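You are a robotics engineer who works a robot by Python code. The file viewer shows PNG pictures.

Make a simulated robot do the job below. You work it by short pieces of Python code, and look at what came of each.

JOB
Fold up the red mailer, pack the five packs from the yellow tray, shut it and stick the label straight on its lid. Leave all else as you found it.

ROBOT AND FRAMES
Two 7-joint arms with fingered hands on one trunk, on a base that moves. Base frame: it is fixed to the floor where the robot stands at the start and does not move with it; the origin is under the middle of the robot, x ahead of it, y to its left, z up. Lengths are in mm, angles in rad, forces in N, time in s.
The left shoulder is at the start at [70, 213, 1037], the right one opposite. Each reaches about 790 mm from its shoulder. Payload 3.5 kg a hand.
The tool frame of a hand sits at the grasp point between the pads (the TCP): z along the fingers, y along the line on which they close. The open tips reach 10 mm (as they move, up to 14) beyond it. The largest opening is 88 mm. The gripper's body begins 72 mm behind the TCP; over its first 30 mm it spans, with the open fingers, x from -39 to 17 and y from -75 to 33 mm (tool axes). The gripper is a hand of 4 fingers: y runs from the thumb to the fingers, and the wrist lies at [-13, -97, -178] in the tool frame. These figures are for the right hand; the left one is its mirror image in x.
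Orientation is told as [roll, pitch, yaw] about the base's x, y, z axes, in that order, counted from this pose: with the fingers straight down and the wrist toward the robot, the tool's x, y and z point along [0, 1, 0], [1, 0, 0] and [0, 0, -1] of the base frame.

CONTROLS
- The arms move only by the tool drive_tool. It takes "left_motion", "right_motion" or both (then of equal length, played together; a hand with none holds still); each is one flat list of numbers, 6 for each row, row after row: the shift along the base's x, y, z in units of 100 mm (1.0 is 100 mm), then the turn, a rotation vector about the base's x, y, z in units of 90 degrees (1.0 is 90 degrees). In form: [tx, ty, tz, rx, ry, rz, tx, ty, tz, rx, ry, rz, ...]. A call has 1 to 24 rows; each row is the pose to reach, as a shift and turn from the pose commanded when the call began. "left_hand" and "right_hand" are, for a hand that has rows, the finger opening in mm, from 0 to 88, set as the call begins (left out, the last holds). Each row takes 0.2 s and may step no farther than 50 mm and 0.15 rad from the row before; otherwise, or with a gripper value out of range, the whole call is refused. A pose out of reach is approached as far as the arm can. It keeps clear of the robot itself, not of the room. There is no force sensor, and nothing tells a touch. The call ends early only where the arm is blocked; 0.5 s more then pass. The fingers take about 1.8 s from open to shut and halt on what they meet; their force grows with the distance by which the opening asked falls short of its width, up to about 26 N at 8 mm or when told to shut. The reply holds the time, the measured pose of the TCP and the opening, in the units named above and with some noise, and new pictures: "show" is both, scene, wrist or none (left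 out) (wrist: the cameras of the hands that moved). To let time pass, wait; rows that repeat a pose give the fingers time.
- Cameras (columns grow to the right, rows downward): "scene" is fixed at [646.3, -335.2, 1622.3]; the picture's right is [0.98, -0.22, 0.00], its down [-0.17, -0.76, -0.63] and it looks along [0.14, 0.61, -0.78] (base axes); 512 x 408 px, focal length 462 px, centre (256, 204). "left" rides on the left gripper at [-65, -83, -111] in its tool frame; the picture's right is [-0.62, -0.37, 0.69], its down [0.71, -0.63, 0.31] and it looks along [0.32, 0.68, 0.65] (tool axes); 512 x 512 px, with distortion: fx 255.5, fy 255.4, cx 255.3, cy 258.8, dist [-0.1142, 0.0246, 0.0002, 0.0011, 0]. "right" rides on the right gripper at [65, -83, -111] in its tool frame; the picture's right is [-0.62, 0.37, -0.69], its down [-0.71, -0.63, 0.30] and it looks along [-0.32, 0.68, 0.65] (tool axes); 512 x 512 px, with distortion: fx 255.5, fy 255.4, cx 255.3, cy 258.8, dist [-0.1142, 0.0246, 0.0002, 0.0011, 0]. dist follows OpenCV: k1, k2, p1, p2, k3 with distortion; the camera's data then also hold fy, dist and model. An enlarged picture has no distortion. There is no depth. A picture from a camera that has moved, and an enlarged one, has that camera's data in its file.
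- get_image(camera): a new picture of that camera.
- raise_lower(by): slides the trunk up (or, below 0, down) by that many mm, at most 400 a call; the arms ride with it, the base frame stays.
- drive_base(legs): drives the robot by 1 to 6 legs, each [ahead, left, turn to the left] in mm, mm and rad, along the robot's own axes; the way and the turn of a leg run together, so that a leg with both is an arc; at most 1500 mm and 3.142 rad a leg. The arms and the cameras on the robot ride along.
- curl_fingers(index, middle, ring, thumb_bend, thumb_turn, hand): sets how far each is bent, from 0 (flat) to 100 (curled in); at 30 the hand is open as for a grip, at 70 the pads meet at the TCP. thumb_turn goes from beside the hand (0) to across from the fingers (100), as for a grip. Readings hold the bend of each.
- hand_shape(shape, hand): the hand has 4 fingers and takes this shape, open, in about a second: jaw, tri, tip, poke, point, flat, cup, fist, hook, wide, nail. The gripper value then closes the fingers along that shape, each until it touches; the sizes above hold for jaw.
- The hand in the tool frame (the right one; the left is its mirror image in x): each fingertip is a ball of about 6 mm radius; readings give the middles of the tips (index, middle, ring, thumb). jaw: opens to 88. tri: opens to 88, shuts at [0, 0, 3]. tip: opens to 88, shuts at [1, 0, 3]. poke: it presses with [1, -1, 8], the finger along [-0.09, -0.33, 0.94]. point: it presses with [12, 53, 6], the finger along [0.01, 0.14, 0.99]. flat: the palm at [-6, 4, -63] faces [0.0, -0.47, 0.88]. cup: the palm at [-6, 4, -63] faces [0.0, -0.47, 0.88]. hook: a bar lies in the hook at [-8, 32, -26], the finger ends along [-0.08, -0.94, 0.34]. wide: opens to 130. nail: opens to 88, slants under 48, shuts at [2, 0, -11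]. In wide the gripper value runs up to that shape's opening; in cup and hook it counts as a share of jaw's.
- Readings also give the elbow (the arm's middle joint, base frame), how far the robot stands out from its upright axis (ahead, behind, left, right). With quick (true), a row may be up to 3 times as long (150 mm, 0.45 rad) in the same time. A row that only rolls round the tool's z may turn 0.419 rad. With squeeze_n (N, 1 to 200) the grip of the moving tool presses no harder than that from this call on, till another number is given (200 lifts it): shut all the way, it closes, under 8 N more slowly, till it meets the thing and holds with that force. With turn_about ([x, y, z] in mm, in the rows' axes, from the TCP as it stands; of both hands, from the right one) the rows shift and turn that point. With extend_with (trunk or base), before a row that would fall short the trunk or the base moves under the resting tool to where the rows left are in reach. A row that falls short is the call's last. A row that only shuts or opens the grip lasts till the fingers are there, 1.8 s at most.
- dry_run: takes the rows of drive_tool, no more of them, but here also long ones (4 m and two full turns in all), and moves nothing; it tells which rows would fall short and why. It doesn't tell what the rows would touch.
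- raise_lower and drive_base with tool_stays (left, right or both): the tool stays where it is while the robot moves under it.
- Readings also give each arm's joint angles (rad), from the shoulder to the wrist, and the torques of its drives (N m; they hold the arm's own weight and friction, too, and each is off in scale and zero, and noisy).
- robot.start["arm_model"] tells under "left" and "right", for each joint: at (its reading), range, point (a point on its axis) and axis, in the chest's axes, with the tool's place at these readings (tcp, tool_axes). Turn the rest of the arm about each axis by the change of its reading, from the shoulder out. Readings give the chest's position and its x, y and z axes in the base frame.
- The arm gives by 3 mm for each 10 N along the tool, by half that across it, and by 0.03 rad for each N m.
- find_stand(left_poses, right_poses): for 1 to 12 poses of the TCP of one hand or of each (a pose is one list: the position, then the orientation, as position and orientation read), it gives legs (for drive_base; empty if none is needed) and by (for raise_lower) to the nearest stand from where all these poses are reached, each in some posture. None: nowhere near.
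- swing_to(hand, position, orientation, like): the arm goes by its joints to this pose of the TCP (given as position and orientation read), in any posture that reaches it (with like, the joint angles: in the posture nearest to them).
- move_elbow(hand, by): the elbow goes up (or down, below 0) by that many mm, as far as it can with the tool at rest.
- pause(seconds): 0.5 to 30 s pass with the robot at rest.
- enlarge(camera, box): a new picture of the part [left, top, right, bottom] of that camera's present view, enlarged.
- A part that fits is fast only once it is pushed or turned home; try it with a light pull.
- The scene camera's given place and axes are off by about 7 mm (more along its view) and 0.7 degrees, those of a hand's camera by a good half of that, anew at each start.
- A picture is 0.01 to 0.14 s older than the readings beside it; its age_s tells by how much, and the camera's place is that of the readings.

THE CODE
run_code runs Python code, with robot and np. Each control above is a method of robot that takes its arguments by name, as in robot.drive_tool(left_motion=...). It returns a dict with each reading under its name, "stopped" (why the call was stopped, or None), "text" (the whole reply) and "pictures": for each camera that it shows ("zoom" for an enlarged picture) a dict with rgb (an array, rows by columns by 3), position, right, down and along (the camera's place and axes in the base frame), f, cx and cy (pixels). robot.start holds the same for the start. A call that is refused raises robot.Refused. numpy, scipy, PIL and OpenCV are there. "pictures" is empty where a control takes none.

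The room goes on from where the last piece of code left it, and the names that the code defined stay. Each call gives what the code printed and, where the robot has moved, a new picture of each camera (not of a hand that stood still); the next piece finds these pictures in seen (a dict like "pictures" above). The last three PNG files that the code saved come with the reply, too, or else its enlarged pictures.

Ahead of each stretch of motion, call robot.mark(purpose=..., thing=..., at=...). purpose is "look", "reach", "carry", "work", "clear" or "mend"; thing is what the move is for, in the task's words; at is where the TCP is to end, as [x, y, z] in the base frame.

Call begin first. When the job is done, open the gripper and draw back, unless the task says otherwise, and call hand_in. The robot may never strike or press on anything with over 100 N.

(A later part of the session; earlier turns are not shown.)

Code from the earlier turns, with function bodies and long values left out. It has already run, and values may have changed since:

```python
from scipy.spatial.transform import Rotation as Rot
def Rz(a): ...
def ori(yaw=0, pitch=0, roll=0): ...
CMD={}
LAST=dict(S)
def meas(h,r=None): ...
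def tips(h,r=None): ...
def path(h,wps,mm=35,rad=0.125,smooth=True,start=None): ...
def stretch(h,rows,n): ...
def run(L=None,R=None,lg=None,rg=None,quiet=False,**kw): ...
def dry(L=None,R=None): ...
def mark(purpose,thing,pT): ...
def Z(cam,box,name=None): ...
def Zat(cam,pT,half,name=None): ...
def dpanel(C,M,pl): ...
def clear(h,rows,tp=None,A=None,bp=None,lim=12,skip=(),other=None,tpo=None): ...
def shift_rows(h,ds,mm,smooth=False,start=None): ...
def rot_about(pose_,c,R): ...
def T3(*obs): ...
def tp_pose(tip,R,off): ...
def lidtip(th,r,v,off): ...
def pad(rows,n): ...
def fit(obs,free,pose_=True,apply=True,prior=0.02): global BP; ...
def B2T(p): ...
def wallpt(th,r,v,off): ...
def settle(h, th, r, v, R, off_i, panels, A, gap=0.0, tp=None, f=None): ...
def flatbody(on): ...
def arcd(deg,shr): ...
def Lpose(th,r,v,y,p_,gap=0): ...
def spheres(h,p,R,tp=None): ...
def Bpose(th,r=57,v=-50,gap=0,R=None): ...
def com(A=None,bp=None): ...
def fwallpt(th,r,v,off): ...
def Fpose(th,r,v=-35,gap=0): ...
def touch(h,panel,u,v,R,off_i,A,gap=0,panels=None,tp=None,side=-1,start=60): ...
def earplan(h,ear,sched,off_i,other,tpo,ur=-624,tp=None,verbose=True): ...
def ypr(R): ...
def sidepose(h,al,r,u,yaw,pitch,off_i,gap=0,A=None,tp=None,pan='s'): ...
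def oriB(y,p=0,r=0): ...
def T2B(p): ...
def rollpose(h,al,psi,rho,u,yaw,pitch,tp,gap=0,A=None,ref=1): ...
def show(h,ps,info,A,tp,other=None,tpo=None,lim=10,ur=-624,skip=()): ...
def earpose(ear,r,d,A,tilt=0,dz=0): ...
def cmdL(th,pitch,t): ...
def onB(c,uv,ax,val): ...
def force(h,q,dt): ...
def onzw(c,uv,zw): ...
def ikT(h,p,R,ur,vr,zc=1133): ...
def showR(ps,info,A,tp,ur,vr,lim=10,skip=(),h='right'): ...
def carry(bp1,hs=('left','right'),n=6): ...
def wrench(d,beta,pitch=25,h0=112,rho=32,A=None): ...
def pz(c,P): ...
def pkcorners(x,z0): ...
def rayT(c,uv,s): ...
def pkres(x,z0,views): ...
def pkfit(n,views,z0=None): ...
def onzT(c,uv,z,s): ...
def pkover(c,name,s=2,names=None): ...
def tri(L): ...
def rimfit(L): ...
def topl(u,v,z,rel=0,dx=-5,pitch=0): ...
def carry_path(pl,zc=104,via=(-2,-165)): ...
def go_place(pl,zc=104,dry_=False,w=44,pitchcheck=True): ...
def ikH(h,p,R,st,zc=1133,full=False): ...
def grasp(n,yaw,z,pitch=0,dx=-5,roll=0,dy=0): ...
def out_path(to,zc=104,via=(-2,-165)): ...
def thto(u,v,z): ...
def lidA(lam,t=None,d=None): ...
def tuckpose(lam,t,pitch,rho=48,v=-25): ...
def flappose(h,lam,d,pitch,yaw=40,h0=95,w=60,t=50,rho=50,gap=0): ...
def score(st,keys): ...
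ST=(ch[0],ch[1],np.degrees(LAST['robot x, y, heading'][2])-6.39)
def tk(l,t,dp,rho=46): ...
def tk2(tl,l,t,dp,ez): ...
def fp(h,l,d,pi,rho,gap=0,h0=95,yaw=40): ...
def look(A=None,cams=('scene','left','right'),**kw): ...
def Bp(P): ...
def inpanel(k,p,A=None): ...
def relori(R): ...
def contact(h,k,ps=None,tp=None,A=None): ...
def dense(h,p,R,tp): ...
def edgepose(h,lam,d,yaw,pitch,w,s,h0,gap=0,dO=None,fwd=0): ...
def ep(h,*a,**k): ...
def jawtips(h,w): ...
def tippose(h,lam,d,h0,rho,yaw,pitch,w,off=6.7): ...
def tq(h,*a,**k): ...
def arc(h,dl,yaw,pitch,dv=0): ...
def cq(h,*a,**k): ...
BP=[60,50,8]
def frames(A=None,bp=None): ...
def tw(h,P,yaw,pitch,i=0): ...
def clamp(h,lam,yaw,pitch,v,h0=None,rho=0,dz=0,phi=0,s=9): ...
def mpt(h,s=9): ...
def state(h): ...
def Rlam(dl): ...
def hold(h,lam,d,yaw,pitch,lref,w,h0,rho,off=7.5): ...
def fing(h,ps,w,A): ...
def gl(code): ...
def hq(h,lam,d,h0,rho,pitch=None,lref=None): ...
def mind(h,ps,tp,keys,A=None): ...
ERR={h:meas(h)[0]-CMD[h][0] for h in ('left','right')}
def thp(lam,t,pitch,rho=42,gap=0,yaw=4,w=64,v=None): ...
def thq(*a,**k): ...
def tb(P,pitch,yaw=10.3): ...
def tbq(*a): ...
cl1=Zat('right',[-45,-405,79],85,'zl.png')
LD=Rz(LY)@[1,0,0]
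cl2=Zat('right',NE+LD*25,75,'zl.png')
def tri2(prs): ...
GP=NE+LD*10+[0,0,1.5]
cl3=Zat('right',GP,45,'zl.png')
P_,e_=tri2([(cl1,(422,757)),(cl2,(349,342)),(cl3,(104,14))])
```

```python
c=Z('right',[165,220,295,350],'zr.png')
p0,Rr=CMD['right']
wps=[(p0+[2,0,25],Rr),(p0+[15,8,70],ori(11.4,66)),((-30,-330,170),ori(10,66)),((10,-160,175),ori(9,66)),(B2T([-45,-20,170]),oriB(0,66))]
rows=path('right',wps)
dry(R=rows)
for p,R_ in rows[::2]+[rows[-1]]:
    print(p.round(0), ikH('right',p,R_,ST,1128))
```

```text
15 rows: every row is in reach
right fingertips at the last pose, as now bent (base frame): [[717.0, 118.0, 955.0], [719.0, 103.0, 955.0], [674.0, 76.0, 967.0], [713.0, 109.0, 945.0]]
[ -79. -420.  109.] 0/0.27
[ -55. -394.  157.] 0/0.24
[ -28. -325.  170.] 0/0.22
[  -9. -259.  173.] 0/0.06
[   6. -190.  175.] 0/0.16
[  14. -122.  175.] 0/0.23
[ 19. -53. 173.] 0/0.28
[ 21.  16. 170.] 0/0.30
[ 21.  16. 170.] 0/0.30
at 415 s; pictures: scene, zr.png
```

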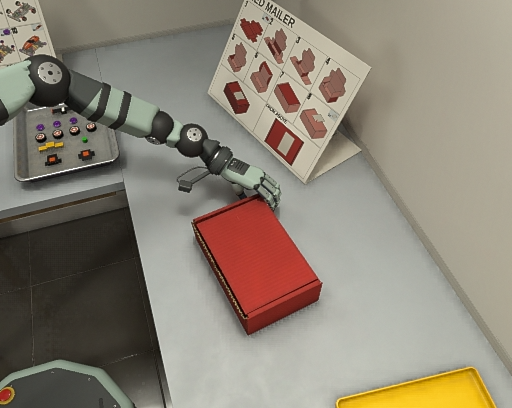

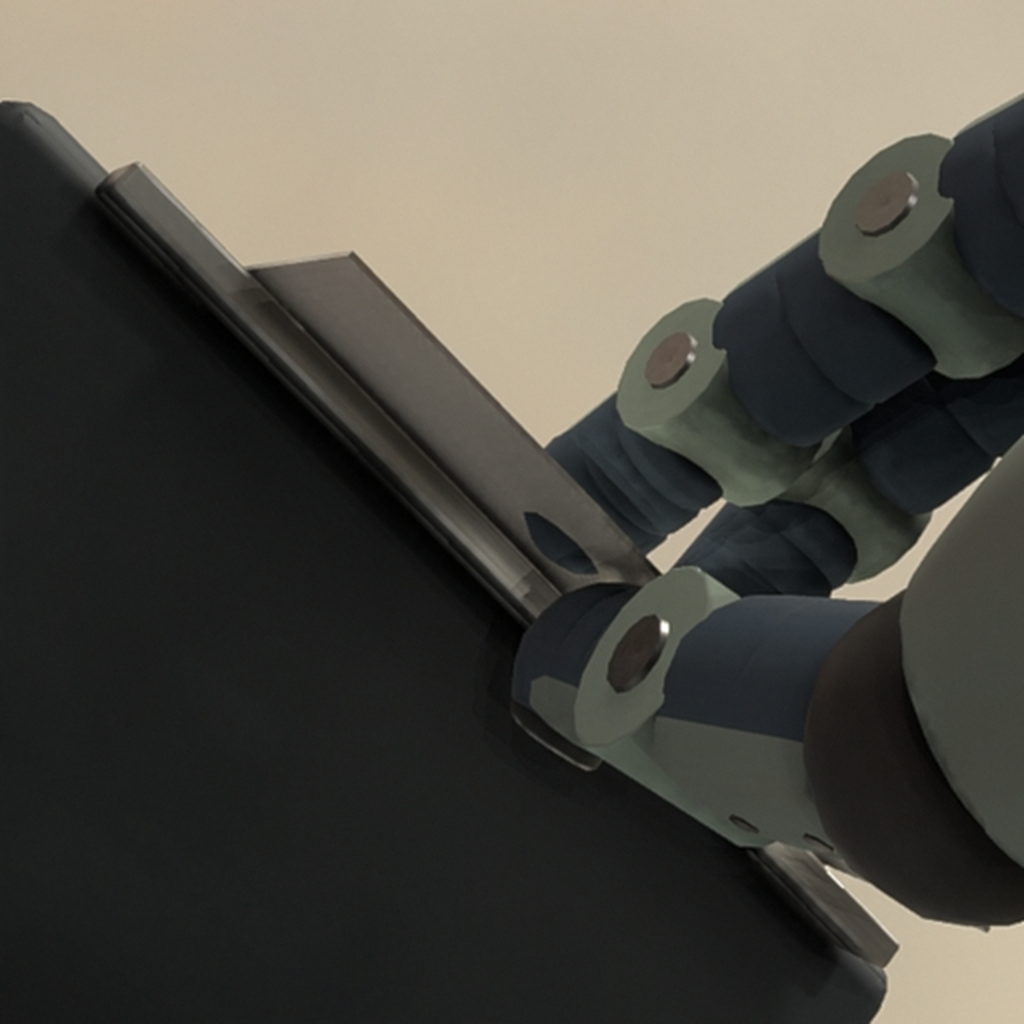

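```python
p0,Rr=CMD['right']
rows=[(p0+d,Rr) for d in ([0,0,5],[0,0,13],[0,0,25],[2,1,42],[6,4,60],[14,12,76])]
mark('carry','label',rows[-1][0])
run(R=rows)
look(cams=('right',),panels=['none'])
```

```text
right p [ -68.3 -407.6  151.1] err [-0.2  1.   1.2] aerr 0.2 w 0.0 q [0.8, 1.46, 1.36, 1.82, -1.17, -0.06, -1.84]
   tips [[-66.2, -398.5, 152.0], [-63.8, -414.5, 153.7], [-114.9, -439.5, 170.4], [-69.1, -407.9, 145.0]] bend [70.0, 71.0, 100.0, 71.0, 100.0]
at 416 s; pictures: scene, right, right_o.png
```

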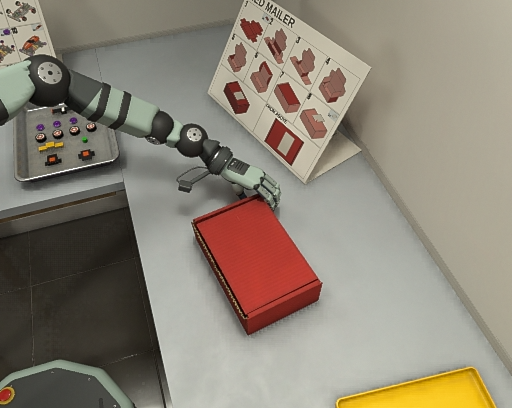

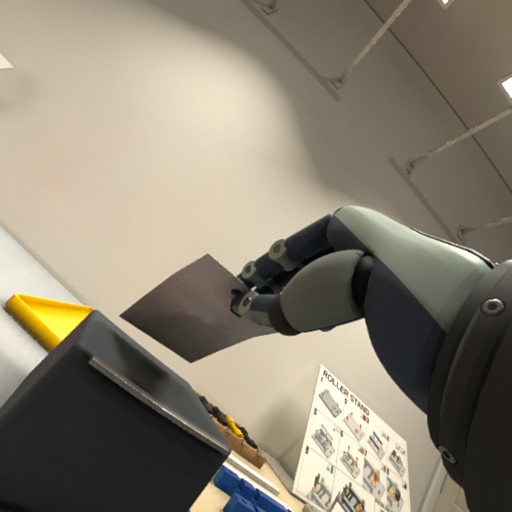

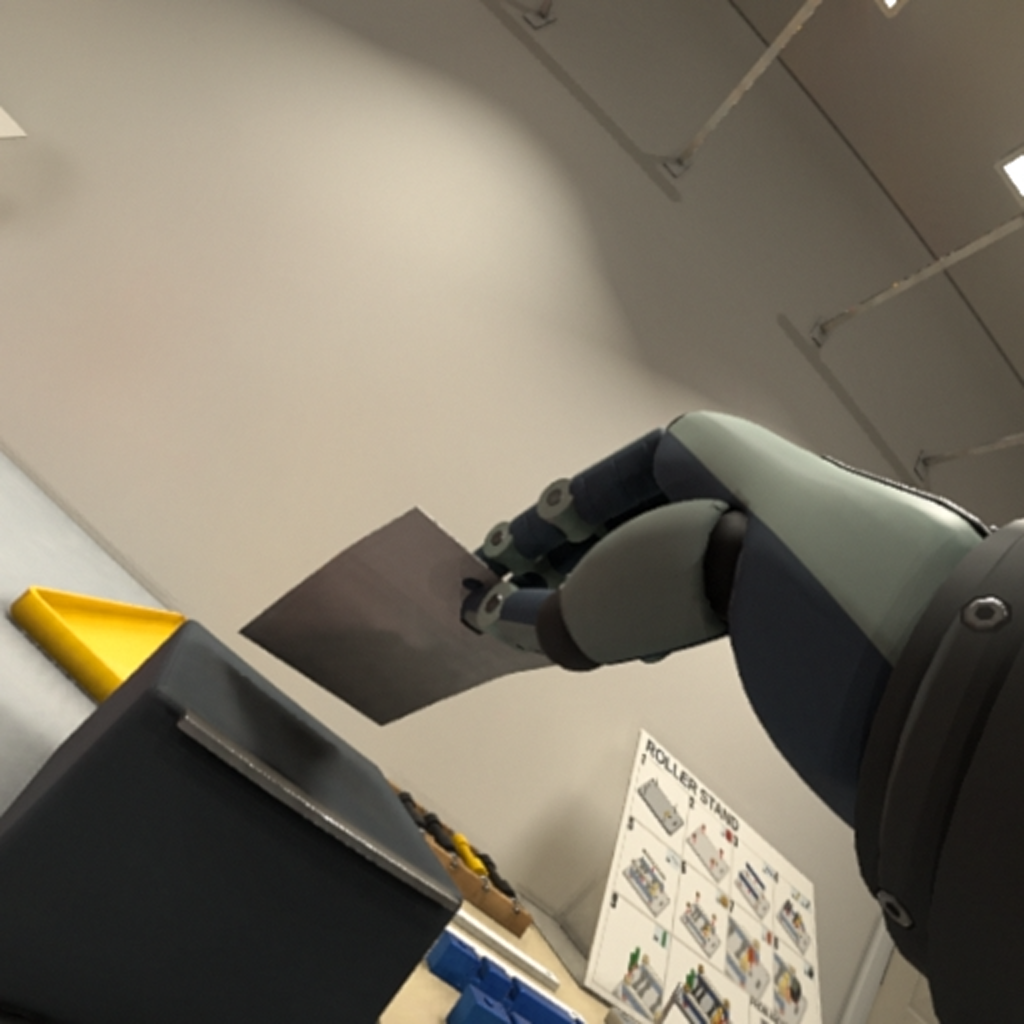

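```python
cz=Z('right',[100,220,345,400],'zr.png')
p,Rr=meas('right')
Ry_=Rz(11.4)
def loc(P): return Ry_.T@(P-p)
for nm,uv,vv in (('nearL',(416,507),38.2),('farL',(240,632),38.2),('farR',(381,725),-38.2),('midL',(345,550),38.2),('midR',(500,679),-38.2)):
    o,d=rayT(c_right,uv,2);o=loc(o);d=Ry_.T@d
    t=(vv-o[1])/d[1];print(nm,(o+t*d).round(1),'cam',o.round(0),d.round(2))
```

```text
nearL [-11.9  38.2  -3.1] cam [-140.   63.  -37.] [ 0.9 -0.2  0.2]
farL [ 61.7  38.2 -63. ] cam [-140.   63.  -37.] [ 1.  -0.1 -0.1]
farR [ 85.7 -38.2 -58.5] cam [-140.   63.  -37.] [ 0.9 -0.4 -0.1]
midL [ 21.4  38.2 -20.2] cam [-140.   63.  -37.] [ 1.  -0.1  0.1]
midR [ 29.8 -38.2 -14.3] cam [-140.   63.  -37.] [ 0.8 -0.5  0.1]
at 416 s; pictures: zr.png
```

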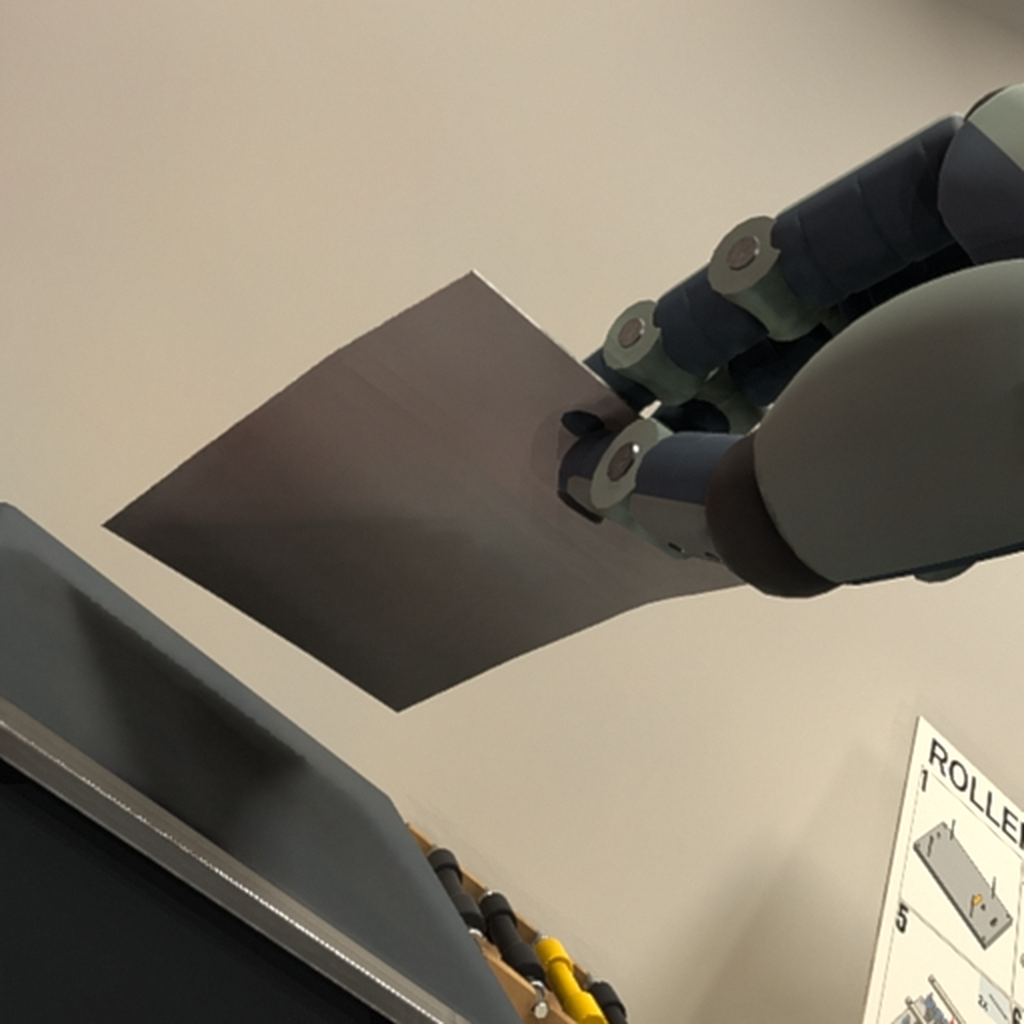

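```python
print(jawtips('left',44).round(1))
for yw in (-60,-75,-90):
  for pt_ in (0,10):
    print(yw,pt_,[ikH('left',B2T(P),oriB(yw,pt_),ST,1128) for P in ([45,95,125],[35,-20,84],[-45,-20,80])])
pl,Rl=CMD['left']
print(T2B(pl), [T2B(t).round(0) for t in tips('left')])
Lrows=path('left',[(pl+Rz(BP[2])@np.array([5,5,6]),Rl),(pl+Rz(BP[2])@np.array([8,8,55]),oriB(-52,22)),(B2T([60,100,122]),oriB(-72,8)),(B2T([45,92,125]),oriB(-85,0))],mm=25,rad=0.09)
Rrows=path('right',[((-35,-345,172),ori(10.5,66)),((20,-170,175),ori(9,66)),(B2T([-22,-20,165]),oriB(0,66))],mm=32)
print(len(Lrows),len(Rrows))
dry(L=Lrows,R=Rrows)
for p_,R_ in Rrows[::2]: print(p_.round(0), ikH('right',p_,R_,ST,1128))
```

```text
[[ -5.   28.    2.5]
 [  9.   28.    3.2]
 [ 23.   28.   -0.5]
 [ -0.  -28.5   1.6]]
-60 0 ['0/0.54', '0/0.37', '0/0.40']
-60 10 ['0/0.60', '0/0.43', '0/0.45']
-75 0 ['0/0.63', '0/0.41', '0/0.40']
-75 10 ['0/0.71', '0/0.48', '0/0.46']
-90 0 ['0/0.52', '1/0.16', '0/0.40']
-90 10 ['0/0.52', '0/0.33', '0/0.48']
[ 75.9 108.5  43. ] [array([85., 86., 54.]), array([96., 94., 53.]), array([107., 104.,  56.]), array([ 58., 129.,  28.])]
11 15
15 rows: every row is in reach
left fingertips at the last pose, as now bent (base frame): [[775.0, 213.0, 903.0], [787.0, 217.0, 903.0], [800.0, 222.0, 906.0], [759.0, 268.0, 903.0]]
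right fingertips at the last pose, as now bent (base frame): [[738.0, 124.0, 948.0], [742.0, 108.0, 950.0], [692.0, 80.0, 966.0], [736.0, 115.0, 941.0]]
[ -54. -384.  161.] 0/0.23
[ -30. -332.  173.] 0/0.23
[  -8. -275.  174.] 0/0.20
[   9. -217.  175.] 0/0.15
[  22. -159.  175.] 0/0.23
[  32. -100.  173.] 0/0.30
[ 39. -40. 170.] 0/0.31
[ 43.  20. 165.] 0/0.27
at 416 s; pictures: scene
```

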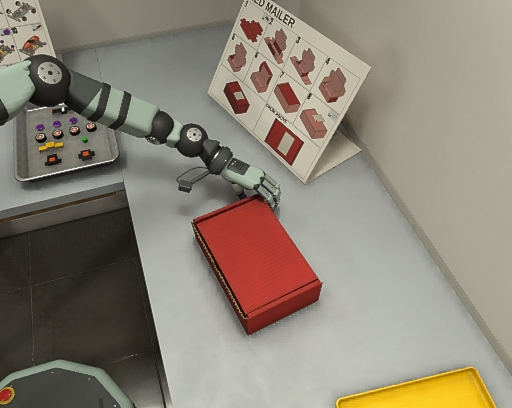

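```python
Lrows=path('left',[(pl+Rz(BP[2])@np.array([5,6,7]),Rl),(pl+Rz(BP[2])@np.array([8,10,60]),oriB(-52,22)),(B2T([62,102,123]),oriB(-70,8)),(B2T([45,92,125]),oriB(-80,0))],mm=25,rad=0.09)
ok=True
for p_,R_ in stretch('left',Lrows,15):
    tp_=np.array([T2B(t) for t in p_+ERR['left']+jawtips('left',44)@R_.T])
    for t in tp_:
        d_=np.linalg.norm(np.maximum([t[0]-79,t[1]-122,t[2]-76],0))-6
        if d_<0.5: print('close',t.round(0),d_); ok=ok and d_>-1
if ok:
    mark('carry','label',Rrows[-1][0])
    run(L=Lrows,R=Rrows)
    look()
```

```text
left p [ 90.3 142.  124.9] err [-2.4  1.2 -0.1] aerr 0.2 w 44.5 q [1.87, 0.34, 0.55, 0.89, -0.03, -0.91, -1.39]
   tips [[95.0, 114.4, 122.3], [107.6, 118.8, 121.6], [121.8, 123.2, 124.7], [81.3, 170.0, 121.7]] bend [50.0, 50.0, 50.0, 51.0, 100.0]
right p [ 43.5  21.6 168.1] err [-0.   1.6  3.1] aerr 0.5 w 0.0 q [0.89, 0.18, 1.53, 1.51, -1.24, 0.57, -2.69]
   tips [[46.1, 29.0, 168.7], [49.0, 13.4, 170.1], [-3.8, -8.3, 187.6], [42.7, 21.1, 161.3]] bend [71.0, 71.0, 100.0, 69.0, 100.0]
at 420 s; pictures: scene, right, left, scene_o.png, left_o.png, right_o.png
```

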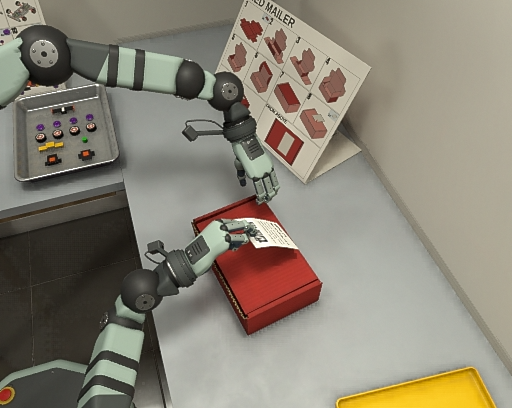

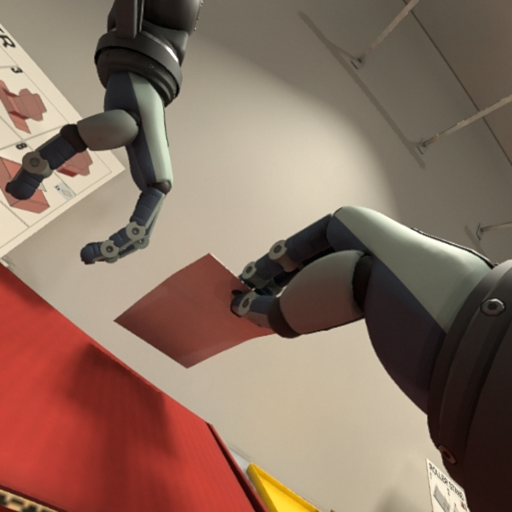

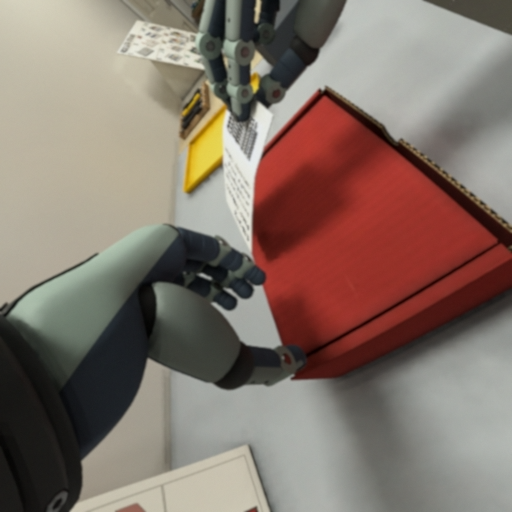

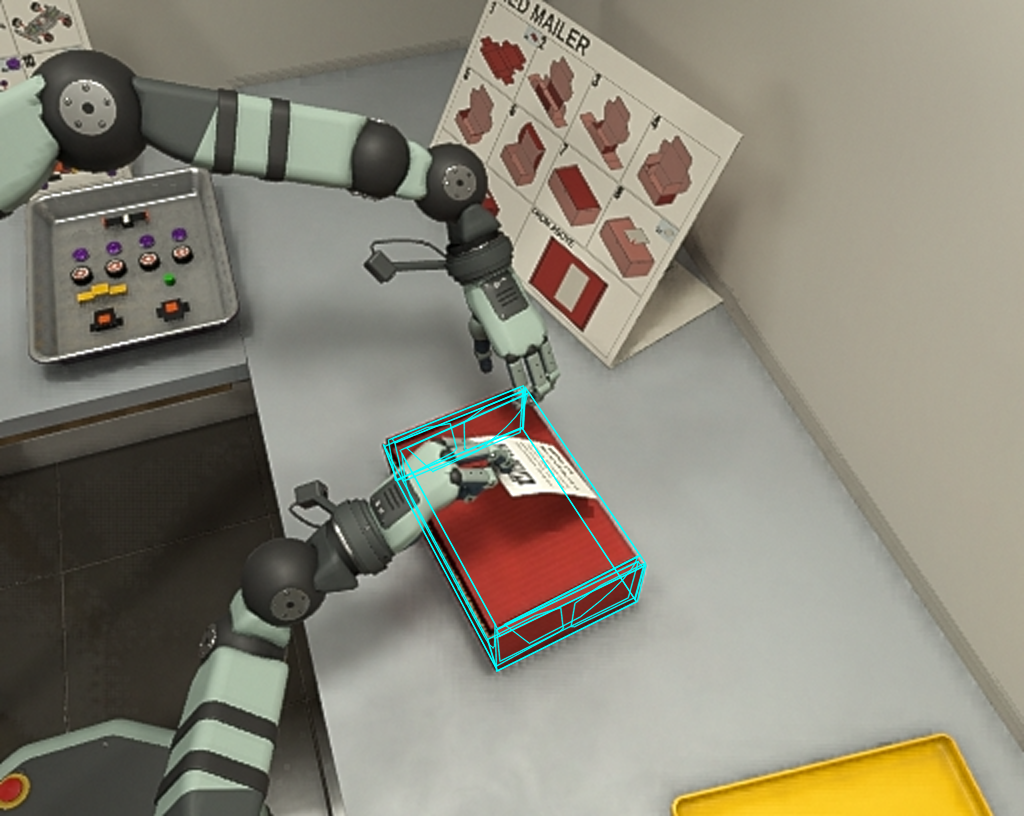

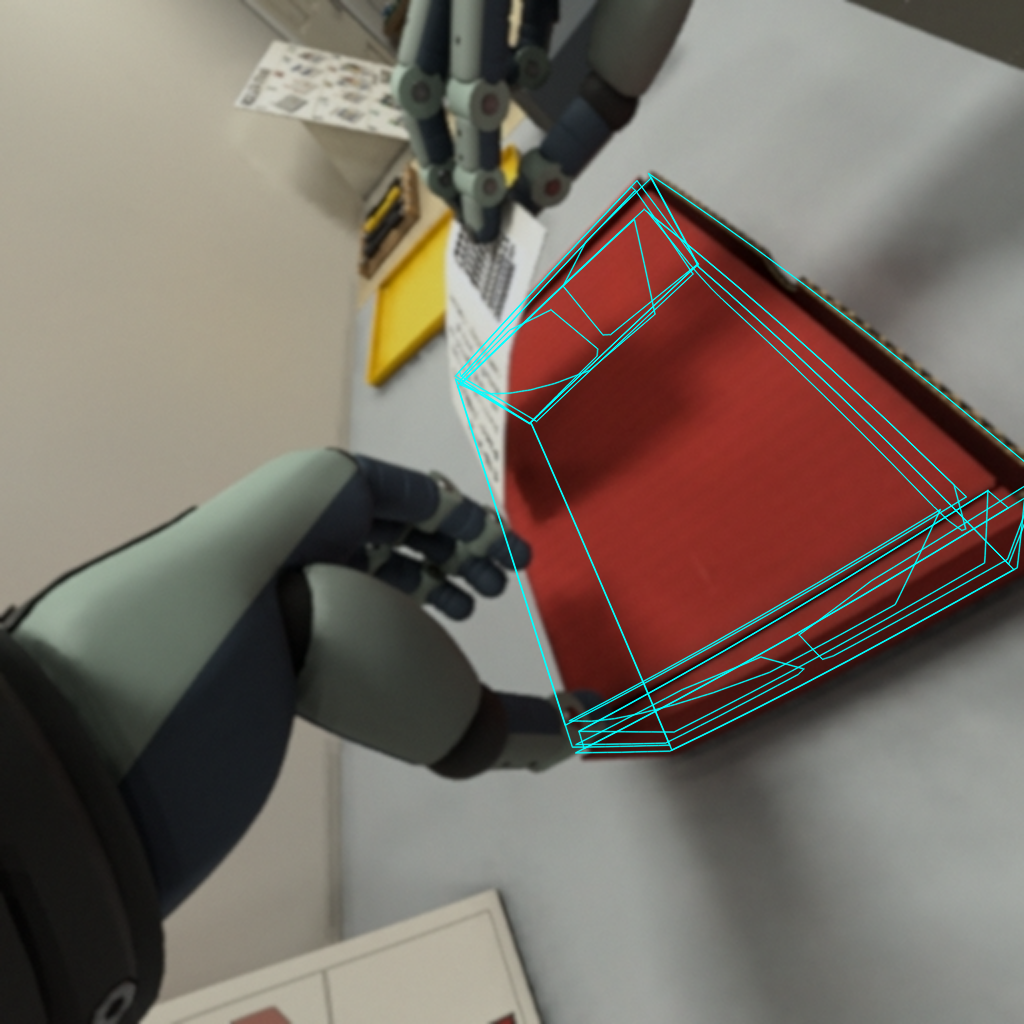

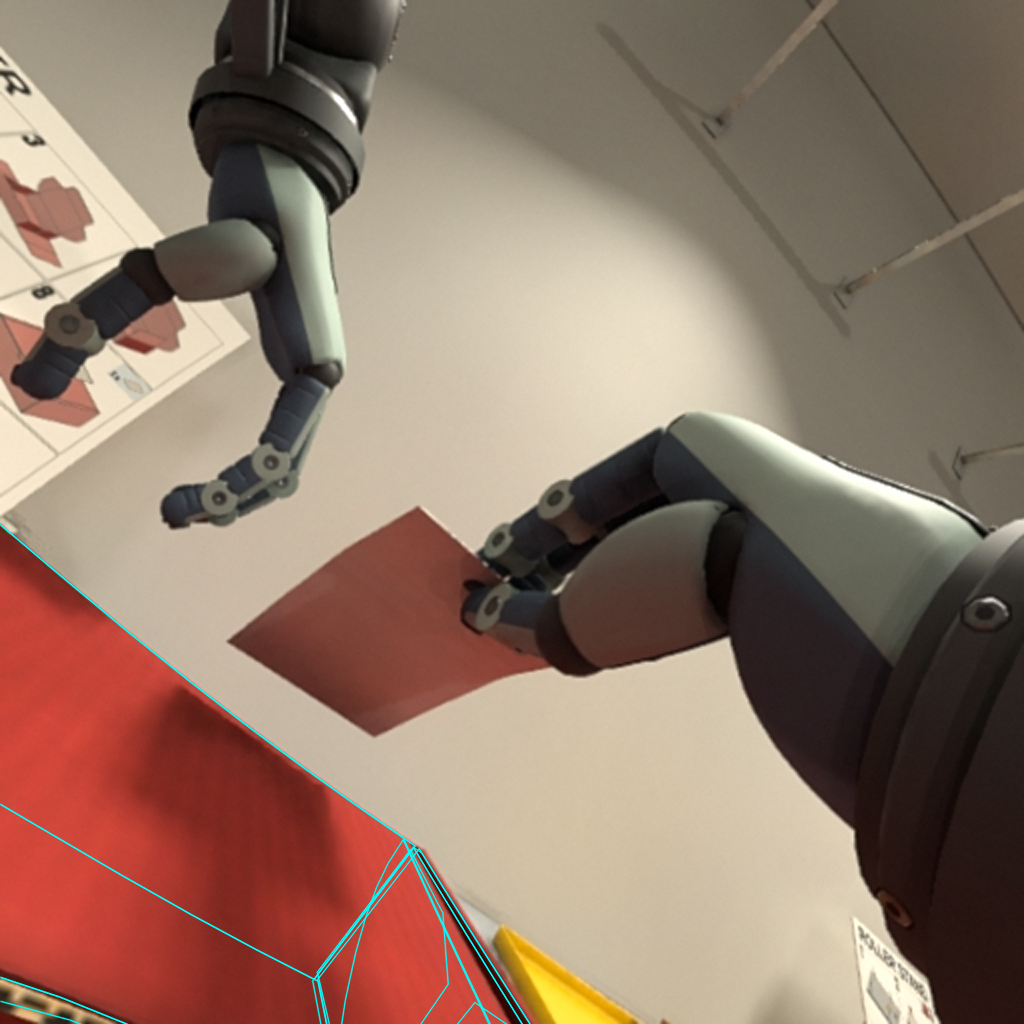

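```python
zs=Z('scene',[218,198,308,288],'zs.png')
zl=Z('left',[170,95,330,255],'zl.png')
zr=Z('right',[105,225,290,410],'zr.png')
```

```text
at 420 s; pictures: zs.png, zl.png, zr.png
```

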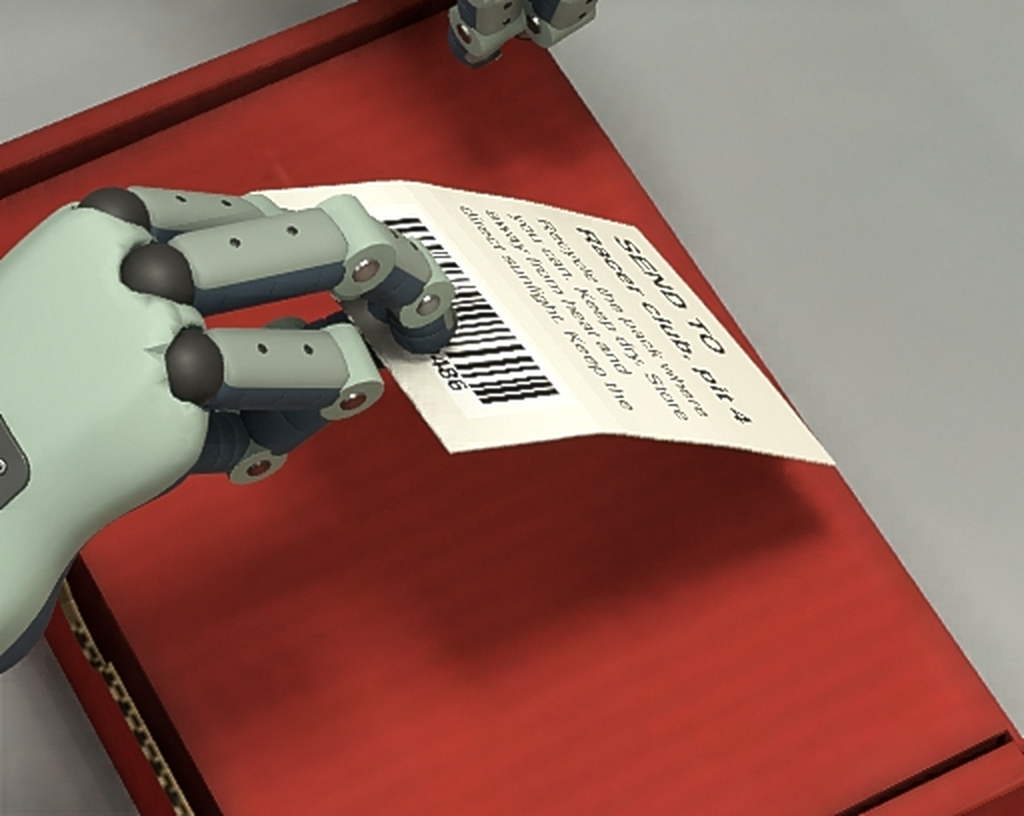

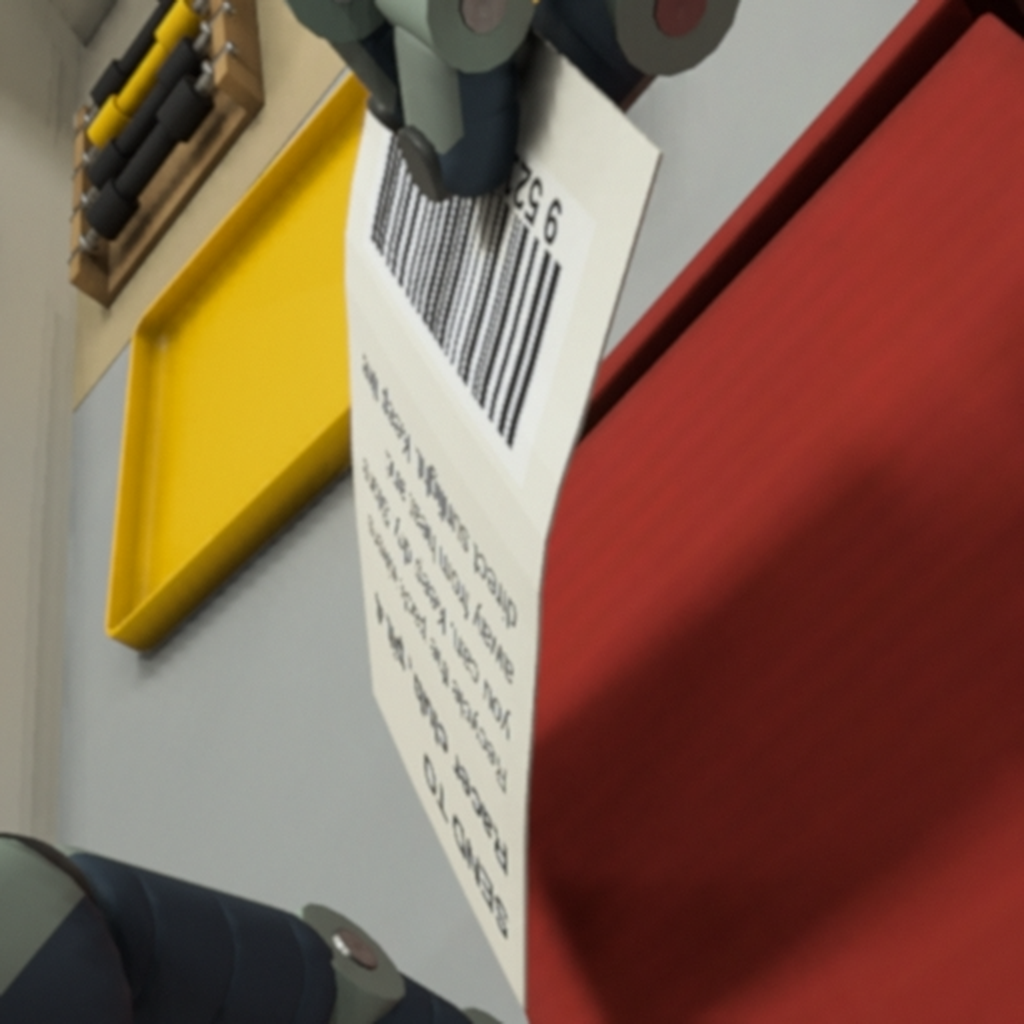

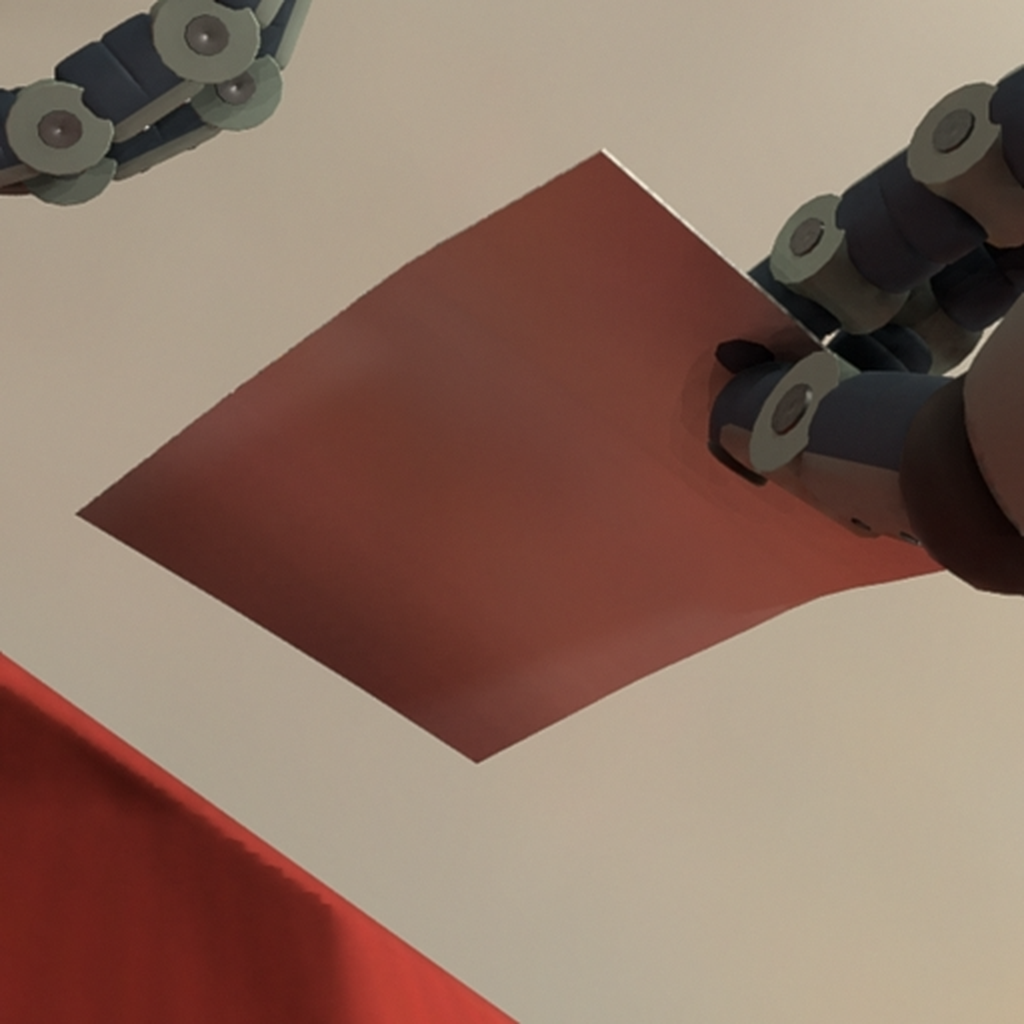

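```python
C={'NL':[(zs,(248,192)),(zl,(660,153)),(zr,(602,150))],
   'FL':[(zs,(634,225)),(zl,(526,1018)),(zr,(75,514))],
   'FR':[(zs,(837,466)),(zl,(372,690)),(zr,(477,764))],
   'MR':[(zs,(598,433)),(zl,(345,255)),(zr,(822,597))],
   'ML':[(zs,(410,181)),(zl,(548,540)),(zr,(405,268))]}
PP={}
for k,v in C.items():
    x,e=tri2(v);PP[k]=T2B(x);print(k,PP[k].round(1),e, [T2B(tri2([v[i],v[j]])[0]).round(1) for i,j in ((0,1),(0,2),(1,2))])
print('TCP',T2B(meas('right')[0]))
e=PP['FL']-PP['FR'];print('far edge',e,np.linalg.norm(e),'yaw',np.degrees(np.arctan2(-e[0],e[1])),'roll',np.degrees(np.arctan2(e[2],e[1])))
e=PP['FL']-PP['NL'];print('left edge',e,np.linalg.norm(e),'yaw',np.degrees(np.arctan2(e[1],e[0])))
e=PP['FR']-PP['MR'];print('right edge',e,np.linalg.norm(e),'yaw',np.degrees(np.arctan2(e[1],e[0])))
# box hinge edge in the same scene picture
a=T2B(onzT(zs,(548,50),76,2));b=T2B(onzT(zs,(1008,732),76,2));print(a,b,np.degrees(np.arctan2(-(a-b)[0],(a-b)[1])))
print('NR',T2B(onzT(zs,(449,453),PP['NL'][2],2)))
```

```text
NL [-31.6  20.5 166.5] [1.0, 1.4, 1.6] [array([-31.2,  22.2, 165.8]), array([-31.8,  19.8, 167.8]), array([-31.8,  19.7, 166. ])]
FL [58.9 21.3 97.3] [0.8, 2.1, 2.5] [array([59.3, 23. , 96. ]), array([57.8, 20. , 99.1]), array([59.9, 20.4, 96.6])]
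FR [ 63.1 -55.4 104.4] [0.8, 1.1, 1.4] [array([ 63.5, -54.4, 103.8]), array([ 62.7, -55.9, 105.3]), array([ 63.5, -56.3, 103.9])]
MR [  7.3 -54.  154.6] [1.1, 2.5, 2.5] [array([  8.2, -52. , 153.3]), array([  5.8, -54.8, 156.2]), array([  8.9, -56.2, 154.2])]
ML [  3.2  20.6 148.2] [1.3, 1.9, 1.6] [array([  3.5,  21.8, 147.3]), array([  3.8,  19.8, 149.5]), array([  2.3,  20.3, 147.7])]
TCP [-21.8 -18.4 168.1]
far edge [-4.2 76.7 -7.1] 77.12839321275911 yaw 3.124361099853851 roll -5.274872140005849
left edge [ 90.6   0.8 -69.2] 114.00463459040019 yaw 0.4887159117445057
right edge [ 55.8  -1.4 -50.3] 75.09554267144007 yaw -1.421452644892244
[73.6 87.8 76. ] [  72.9 -111.1   76. ] -0.19576704993870658
NR [-24.2 -50.5 166.5]
at 420 s; pictures: none, as the robot has not moved
```

```python
RB=Rz(BP[2])
pm,Rm=meas('right');pB=T2B(pm)
# cross direction: best fit (parallel to far edge and crease, perpendicular to long edges)
from scipy.optimize import least_squares
def evec(x): v=np.array([x[0],1,x[1]]);return v/np.linalg.norm(v)
def res(x):
    e=evec(x);o=[]
    for a,b in (('FL','FR'),('ML','MR')): o+=list(np.cross(PP[a]-PP[b],e)*(1 if a=='FL' else 0.5))
    for a,b in (('FL','NL'),('FR','MR'),('ML','NL')): o.append((PP[a]-PP[b])@e)
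    return o
e=evec(least_squares(res,[0,0]).x);print(e.round(3).tolist())
ax=np.cross(e,[0,1,0]);Rfix=Rot.from_rotvec(ax/np.linalg.norm(ax)*np.arcsin(np.linalg.norm(ax))).as_matrix()
rel={k:Rfix@(v-pB) for k,v in PP.items()}
for k,v in rel.items(): print(k,v.round(1))
RL=RB@Rfix@RB.T@CMD['right'][1]
far=(rel['FL']+rel['FR'])/2
VT=-20-far[1]
ERR['right']=np.array([0,1.5,3.0])
P1=np.array([57.5-far[0],VT,75+6-far[2]]);print('P1',P1)
P2=np.array([-43,VT,101])
rows=path('right',[(B2T(P1)-ERR['right'],RL)],mm=8,rad=0.035)
dry(R=rows+path('right',[(B2T(P2)-ERR['right'],RL)],start=rows[-1],mm=8))
print(ikH('right',B2T(P2),RL,ST,1128))
```

```text
[-0.062, 0.994, -0.085]
NL [-7.5 39.4  1.8]
FL [ 83.2  40.5 -67.4]
FR [ 82.6 -36.6 -66.9]
MR [ 26.9 -36.1 -16.5]
ML [ 27.4  38.9 -16.6]
P1 [-25.4 -22.  148.1]
11 rows: every row is in reach
right fingertips at the last pose, as now bent (base frame): [[719.0, 114.0, 882.0], [723.0, 99.0, 882.0], [671.0, 73.0, 898.0], [716.0, 107.0, 873.0]]
0/0.24
at 420 s; pictures: scene
```

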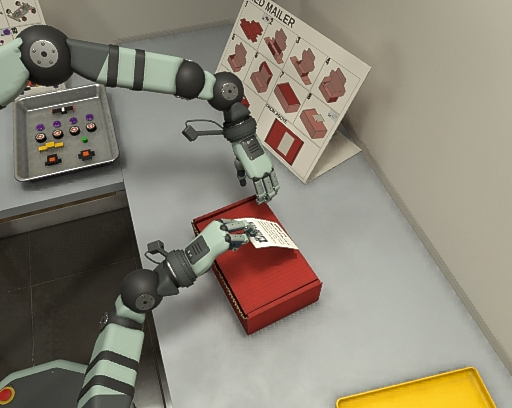

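```python
mark('carry','label',B2T(P2))
run(R=rows)
zs=Z('scene',[222,205,312,295],'zs.png')
zl=Z('left',[190,110,350,270],'zl.png')
zr=Z('right',[100,225,290,415],'zr.png')
```

```text
right p [ 41.4  16.8 147.1] err [1.  0.8 2. ] aerr 0.6 w 0.0 q [0.82, 0.12, 1.53, 1.41, -1.33, 0.54, -2.66]
   tips [[44.5, 23.9, 148.2], [46.4, 8.1, 148.4], [-7.7, -11.4, 164.4], [40.6, 16.9, 140.3]] bend [71.0, 71.0, 100.0, 69.0, 100.0]
at 422 s; pictures: scene, right, zs.png, zl.png, zr.png
```

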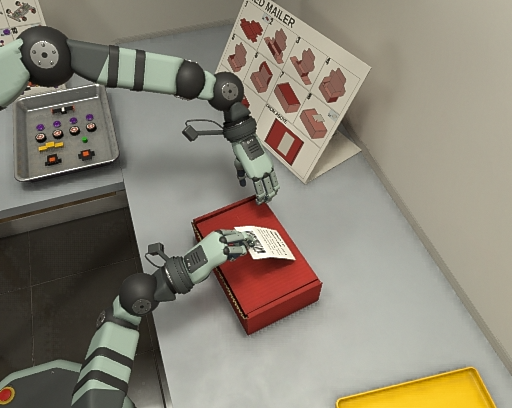

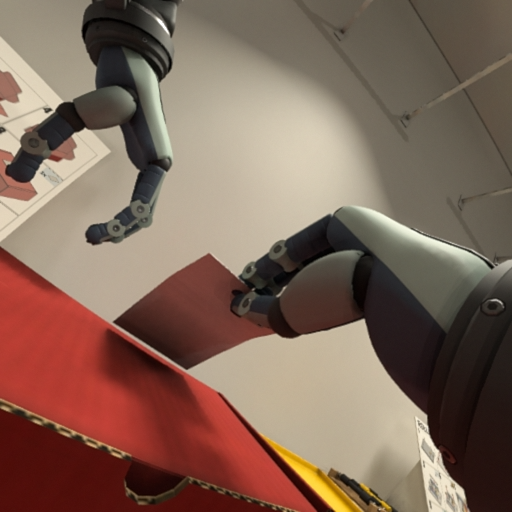

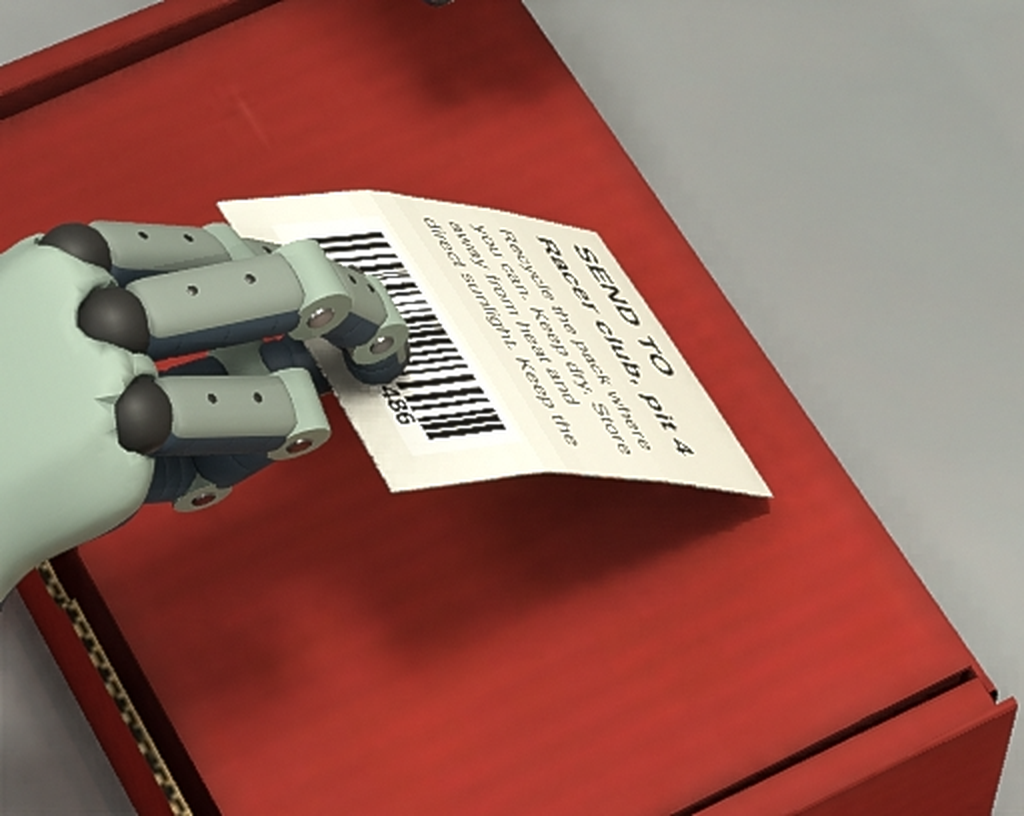

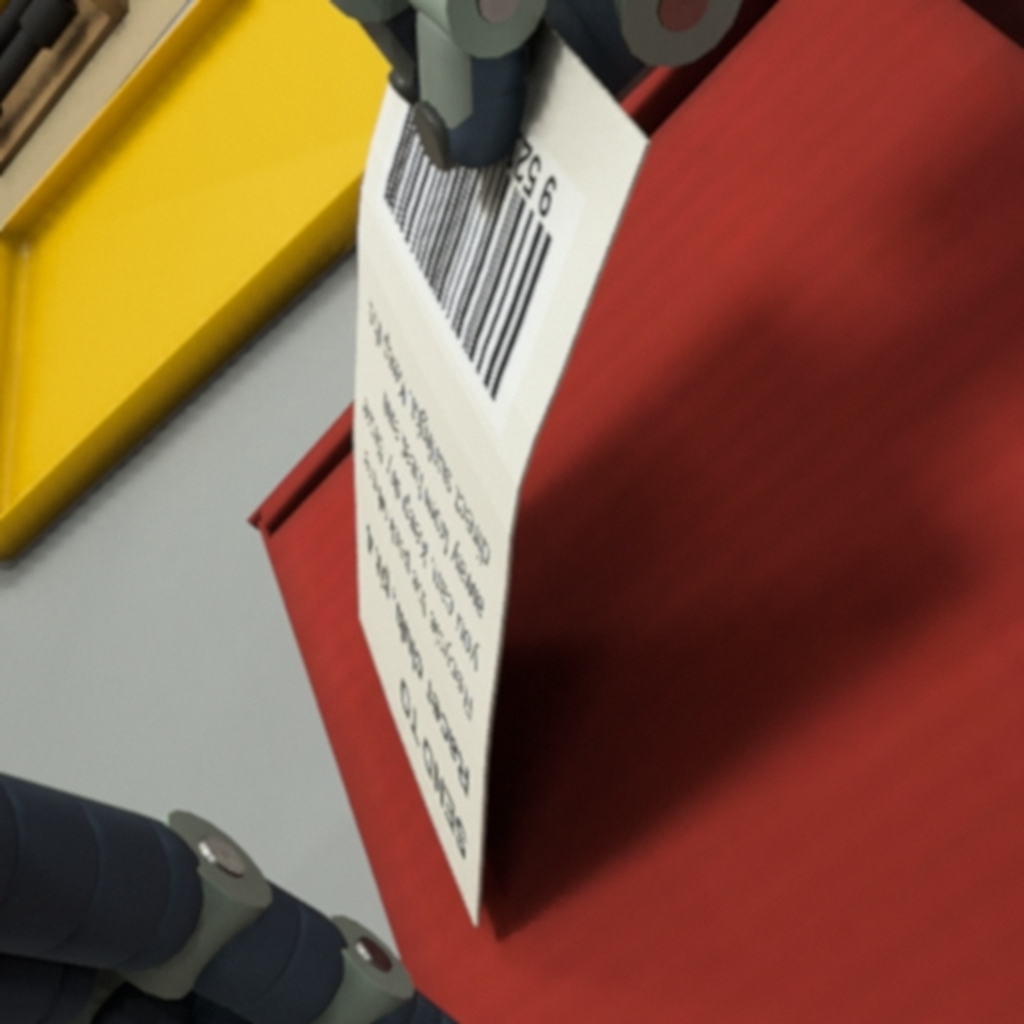

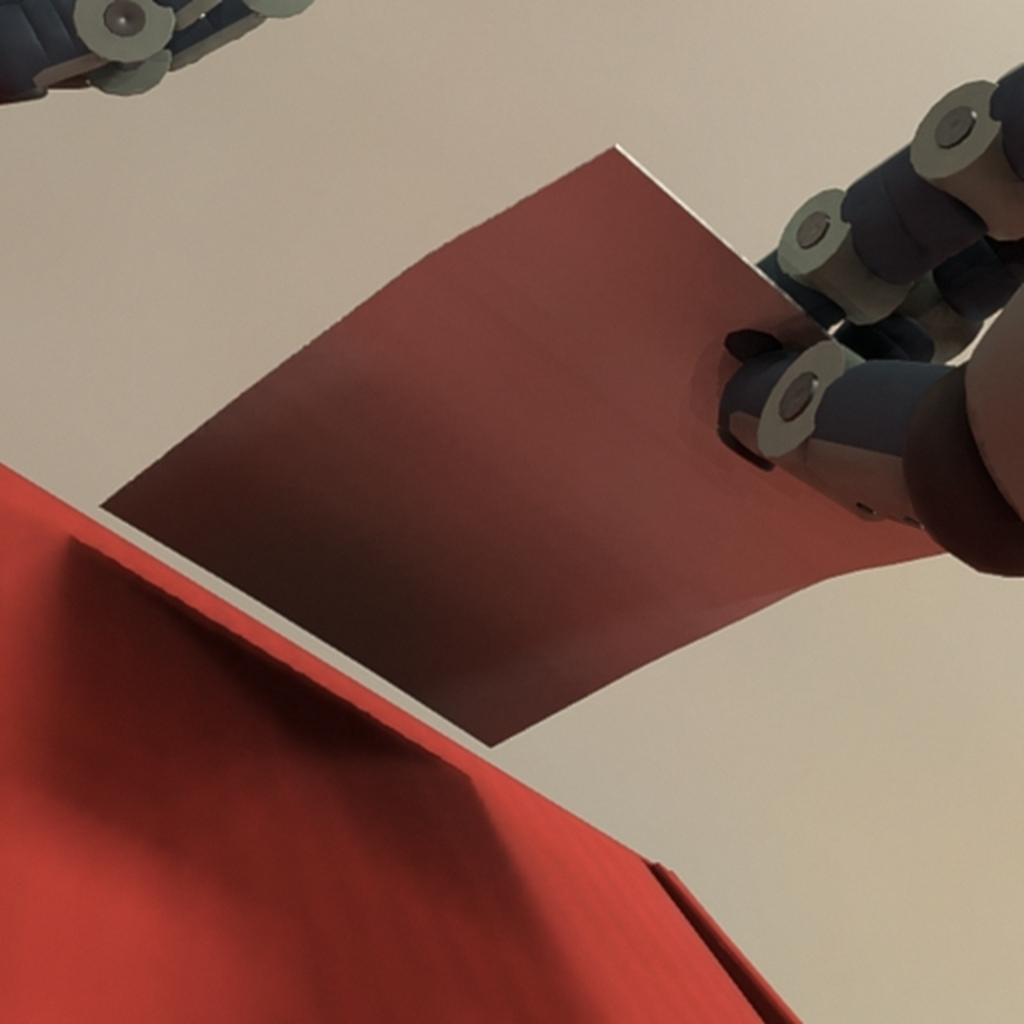

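```python
C={'NL':[(zs,(218,203)),(zl,(650,140)),(zr,(616,145))],
   'FL':[(zs,(595,232)),(zl,(478,926)),(zr,(100,507))],
   'FR':[(zs,(773,497)),(zl,(359,618)),(zr,(491,748))]}
PQ={}
for k,v in C.items():
    x,e=tri2(v);PQ[k]=T2B(x);print(k,PQ[k].round(1),e)
print('TCP',T2B(meas('right')[0]))
e=PQ['FL']-PQ['FR'];print('far edge',e,np.linalg.norm(e),'yaw',np.degrees(np.arctan2(-e[0],e[1])),'roll',np.degrees(np.arctan2(e[2],e[1])))
e=PQ['FL']-PQ['NL'];print('left edge',e,np.linalg.norm(e),'yaw',np.degrees(np.arctan2(e[1],e[0])))
a=T2B(onzT(zs,(523,3),76,2));b=T2B(onzT(zs,(973,667),76,2));print(a,b,np.degrees(np.arctan2(-(a-b)[0],(a-b)[1])))
a=T2B(onzT(zl,(405,975),76,2));b=T2B(onzT(zl,(263,535),76,2));print(a,b,np.degrees(np.arctan2(-(a-b)[0],(a-b)[1])))
for c_,uvs in ((zs,((595,232),(773,497))),(zl,((478,926),(359,618)))):
    a,b=[T2B(onzT(c_,uv,80,2)) for uv in uvs];print('far edge in plane',a,b,np.degrees(np.arctan2(-(a-b)[0],(a-b)[1])))
```

```text
NL [-33.6  15.2 148.5] [1.3, 1.5, 1.9]
FL [56.1 15.5 79.3] [1.3, 1.8, 2.6]
FR [ 56.1 -60.7  79.7] [1.3, 1.8, 2.5]
TCP [-24.5 -22.8 147.1]
far edge [ 0.  76.2 -0.5] 76.20552986706444 yaw -0.013546370661957949 roll -0.3468623377627193
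left edge [ 89.7   0.3 -69.3] 113.37626218641186 yaw 0.17770692717264097
[73.6 82.4 76. ] [  73.3 -111.    76. ] -0.08298528423646645
[74.  12.5 76. ] [  73.9 -108.4   76. ] -0.05321790367077261
far edge in plane [55.8 16.5 80. ] [ 56.1 -59.4  80. ] 0.24618708618181268
far edge in plane [55.8 18.4 80. ] [ 56.7 -58.1  80. ] 0.6565143830871004
at 422 s; pictures: none, as the robot has not moved
```

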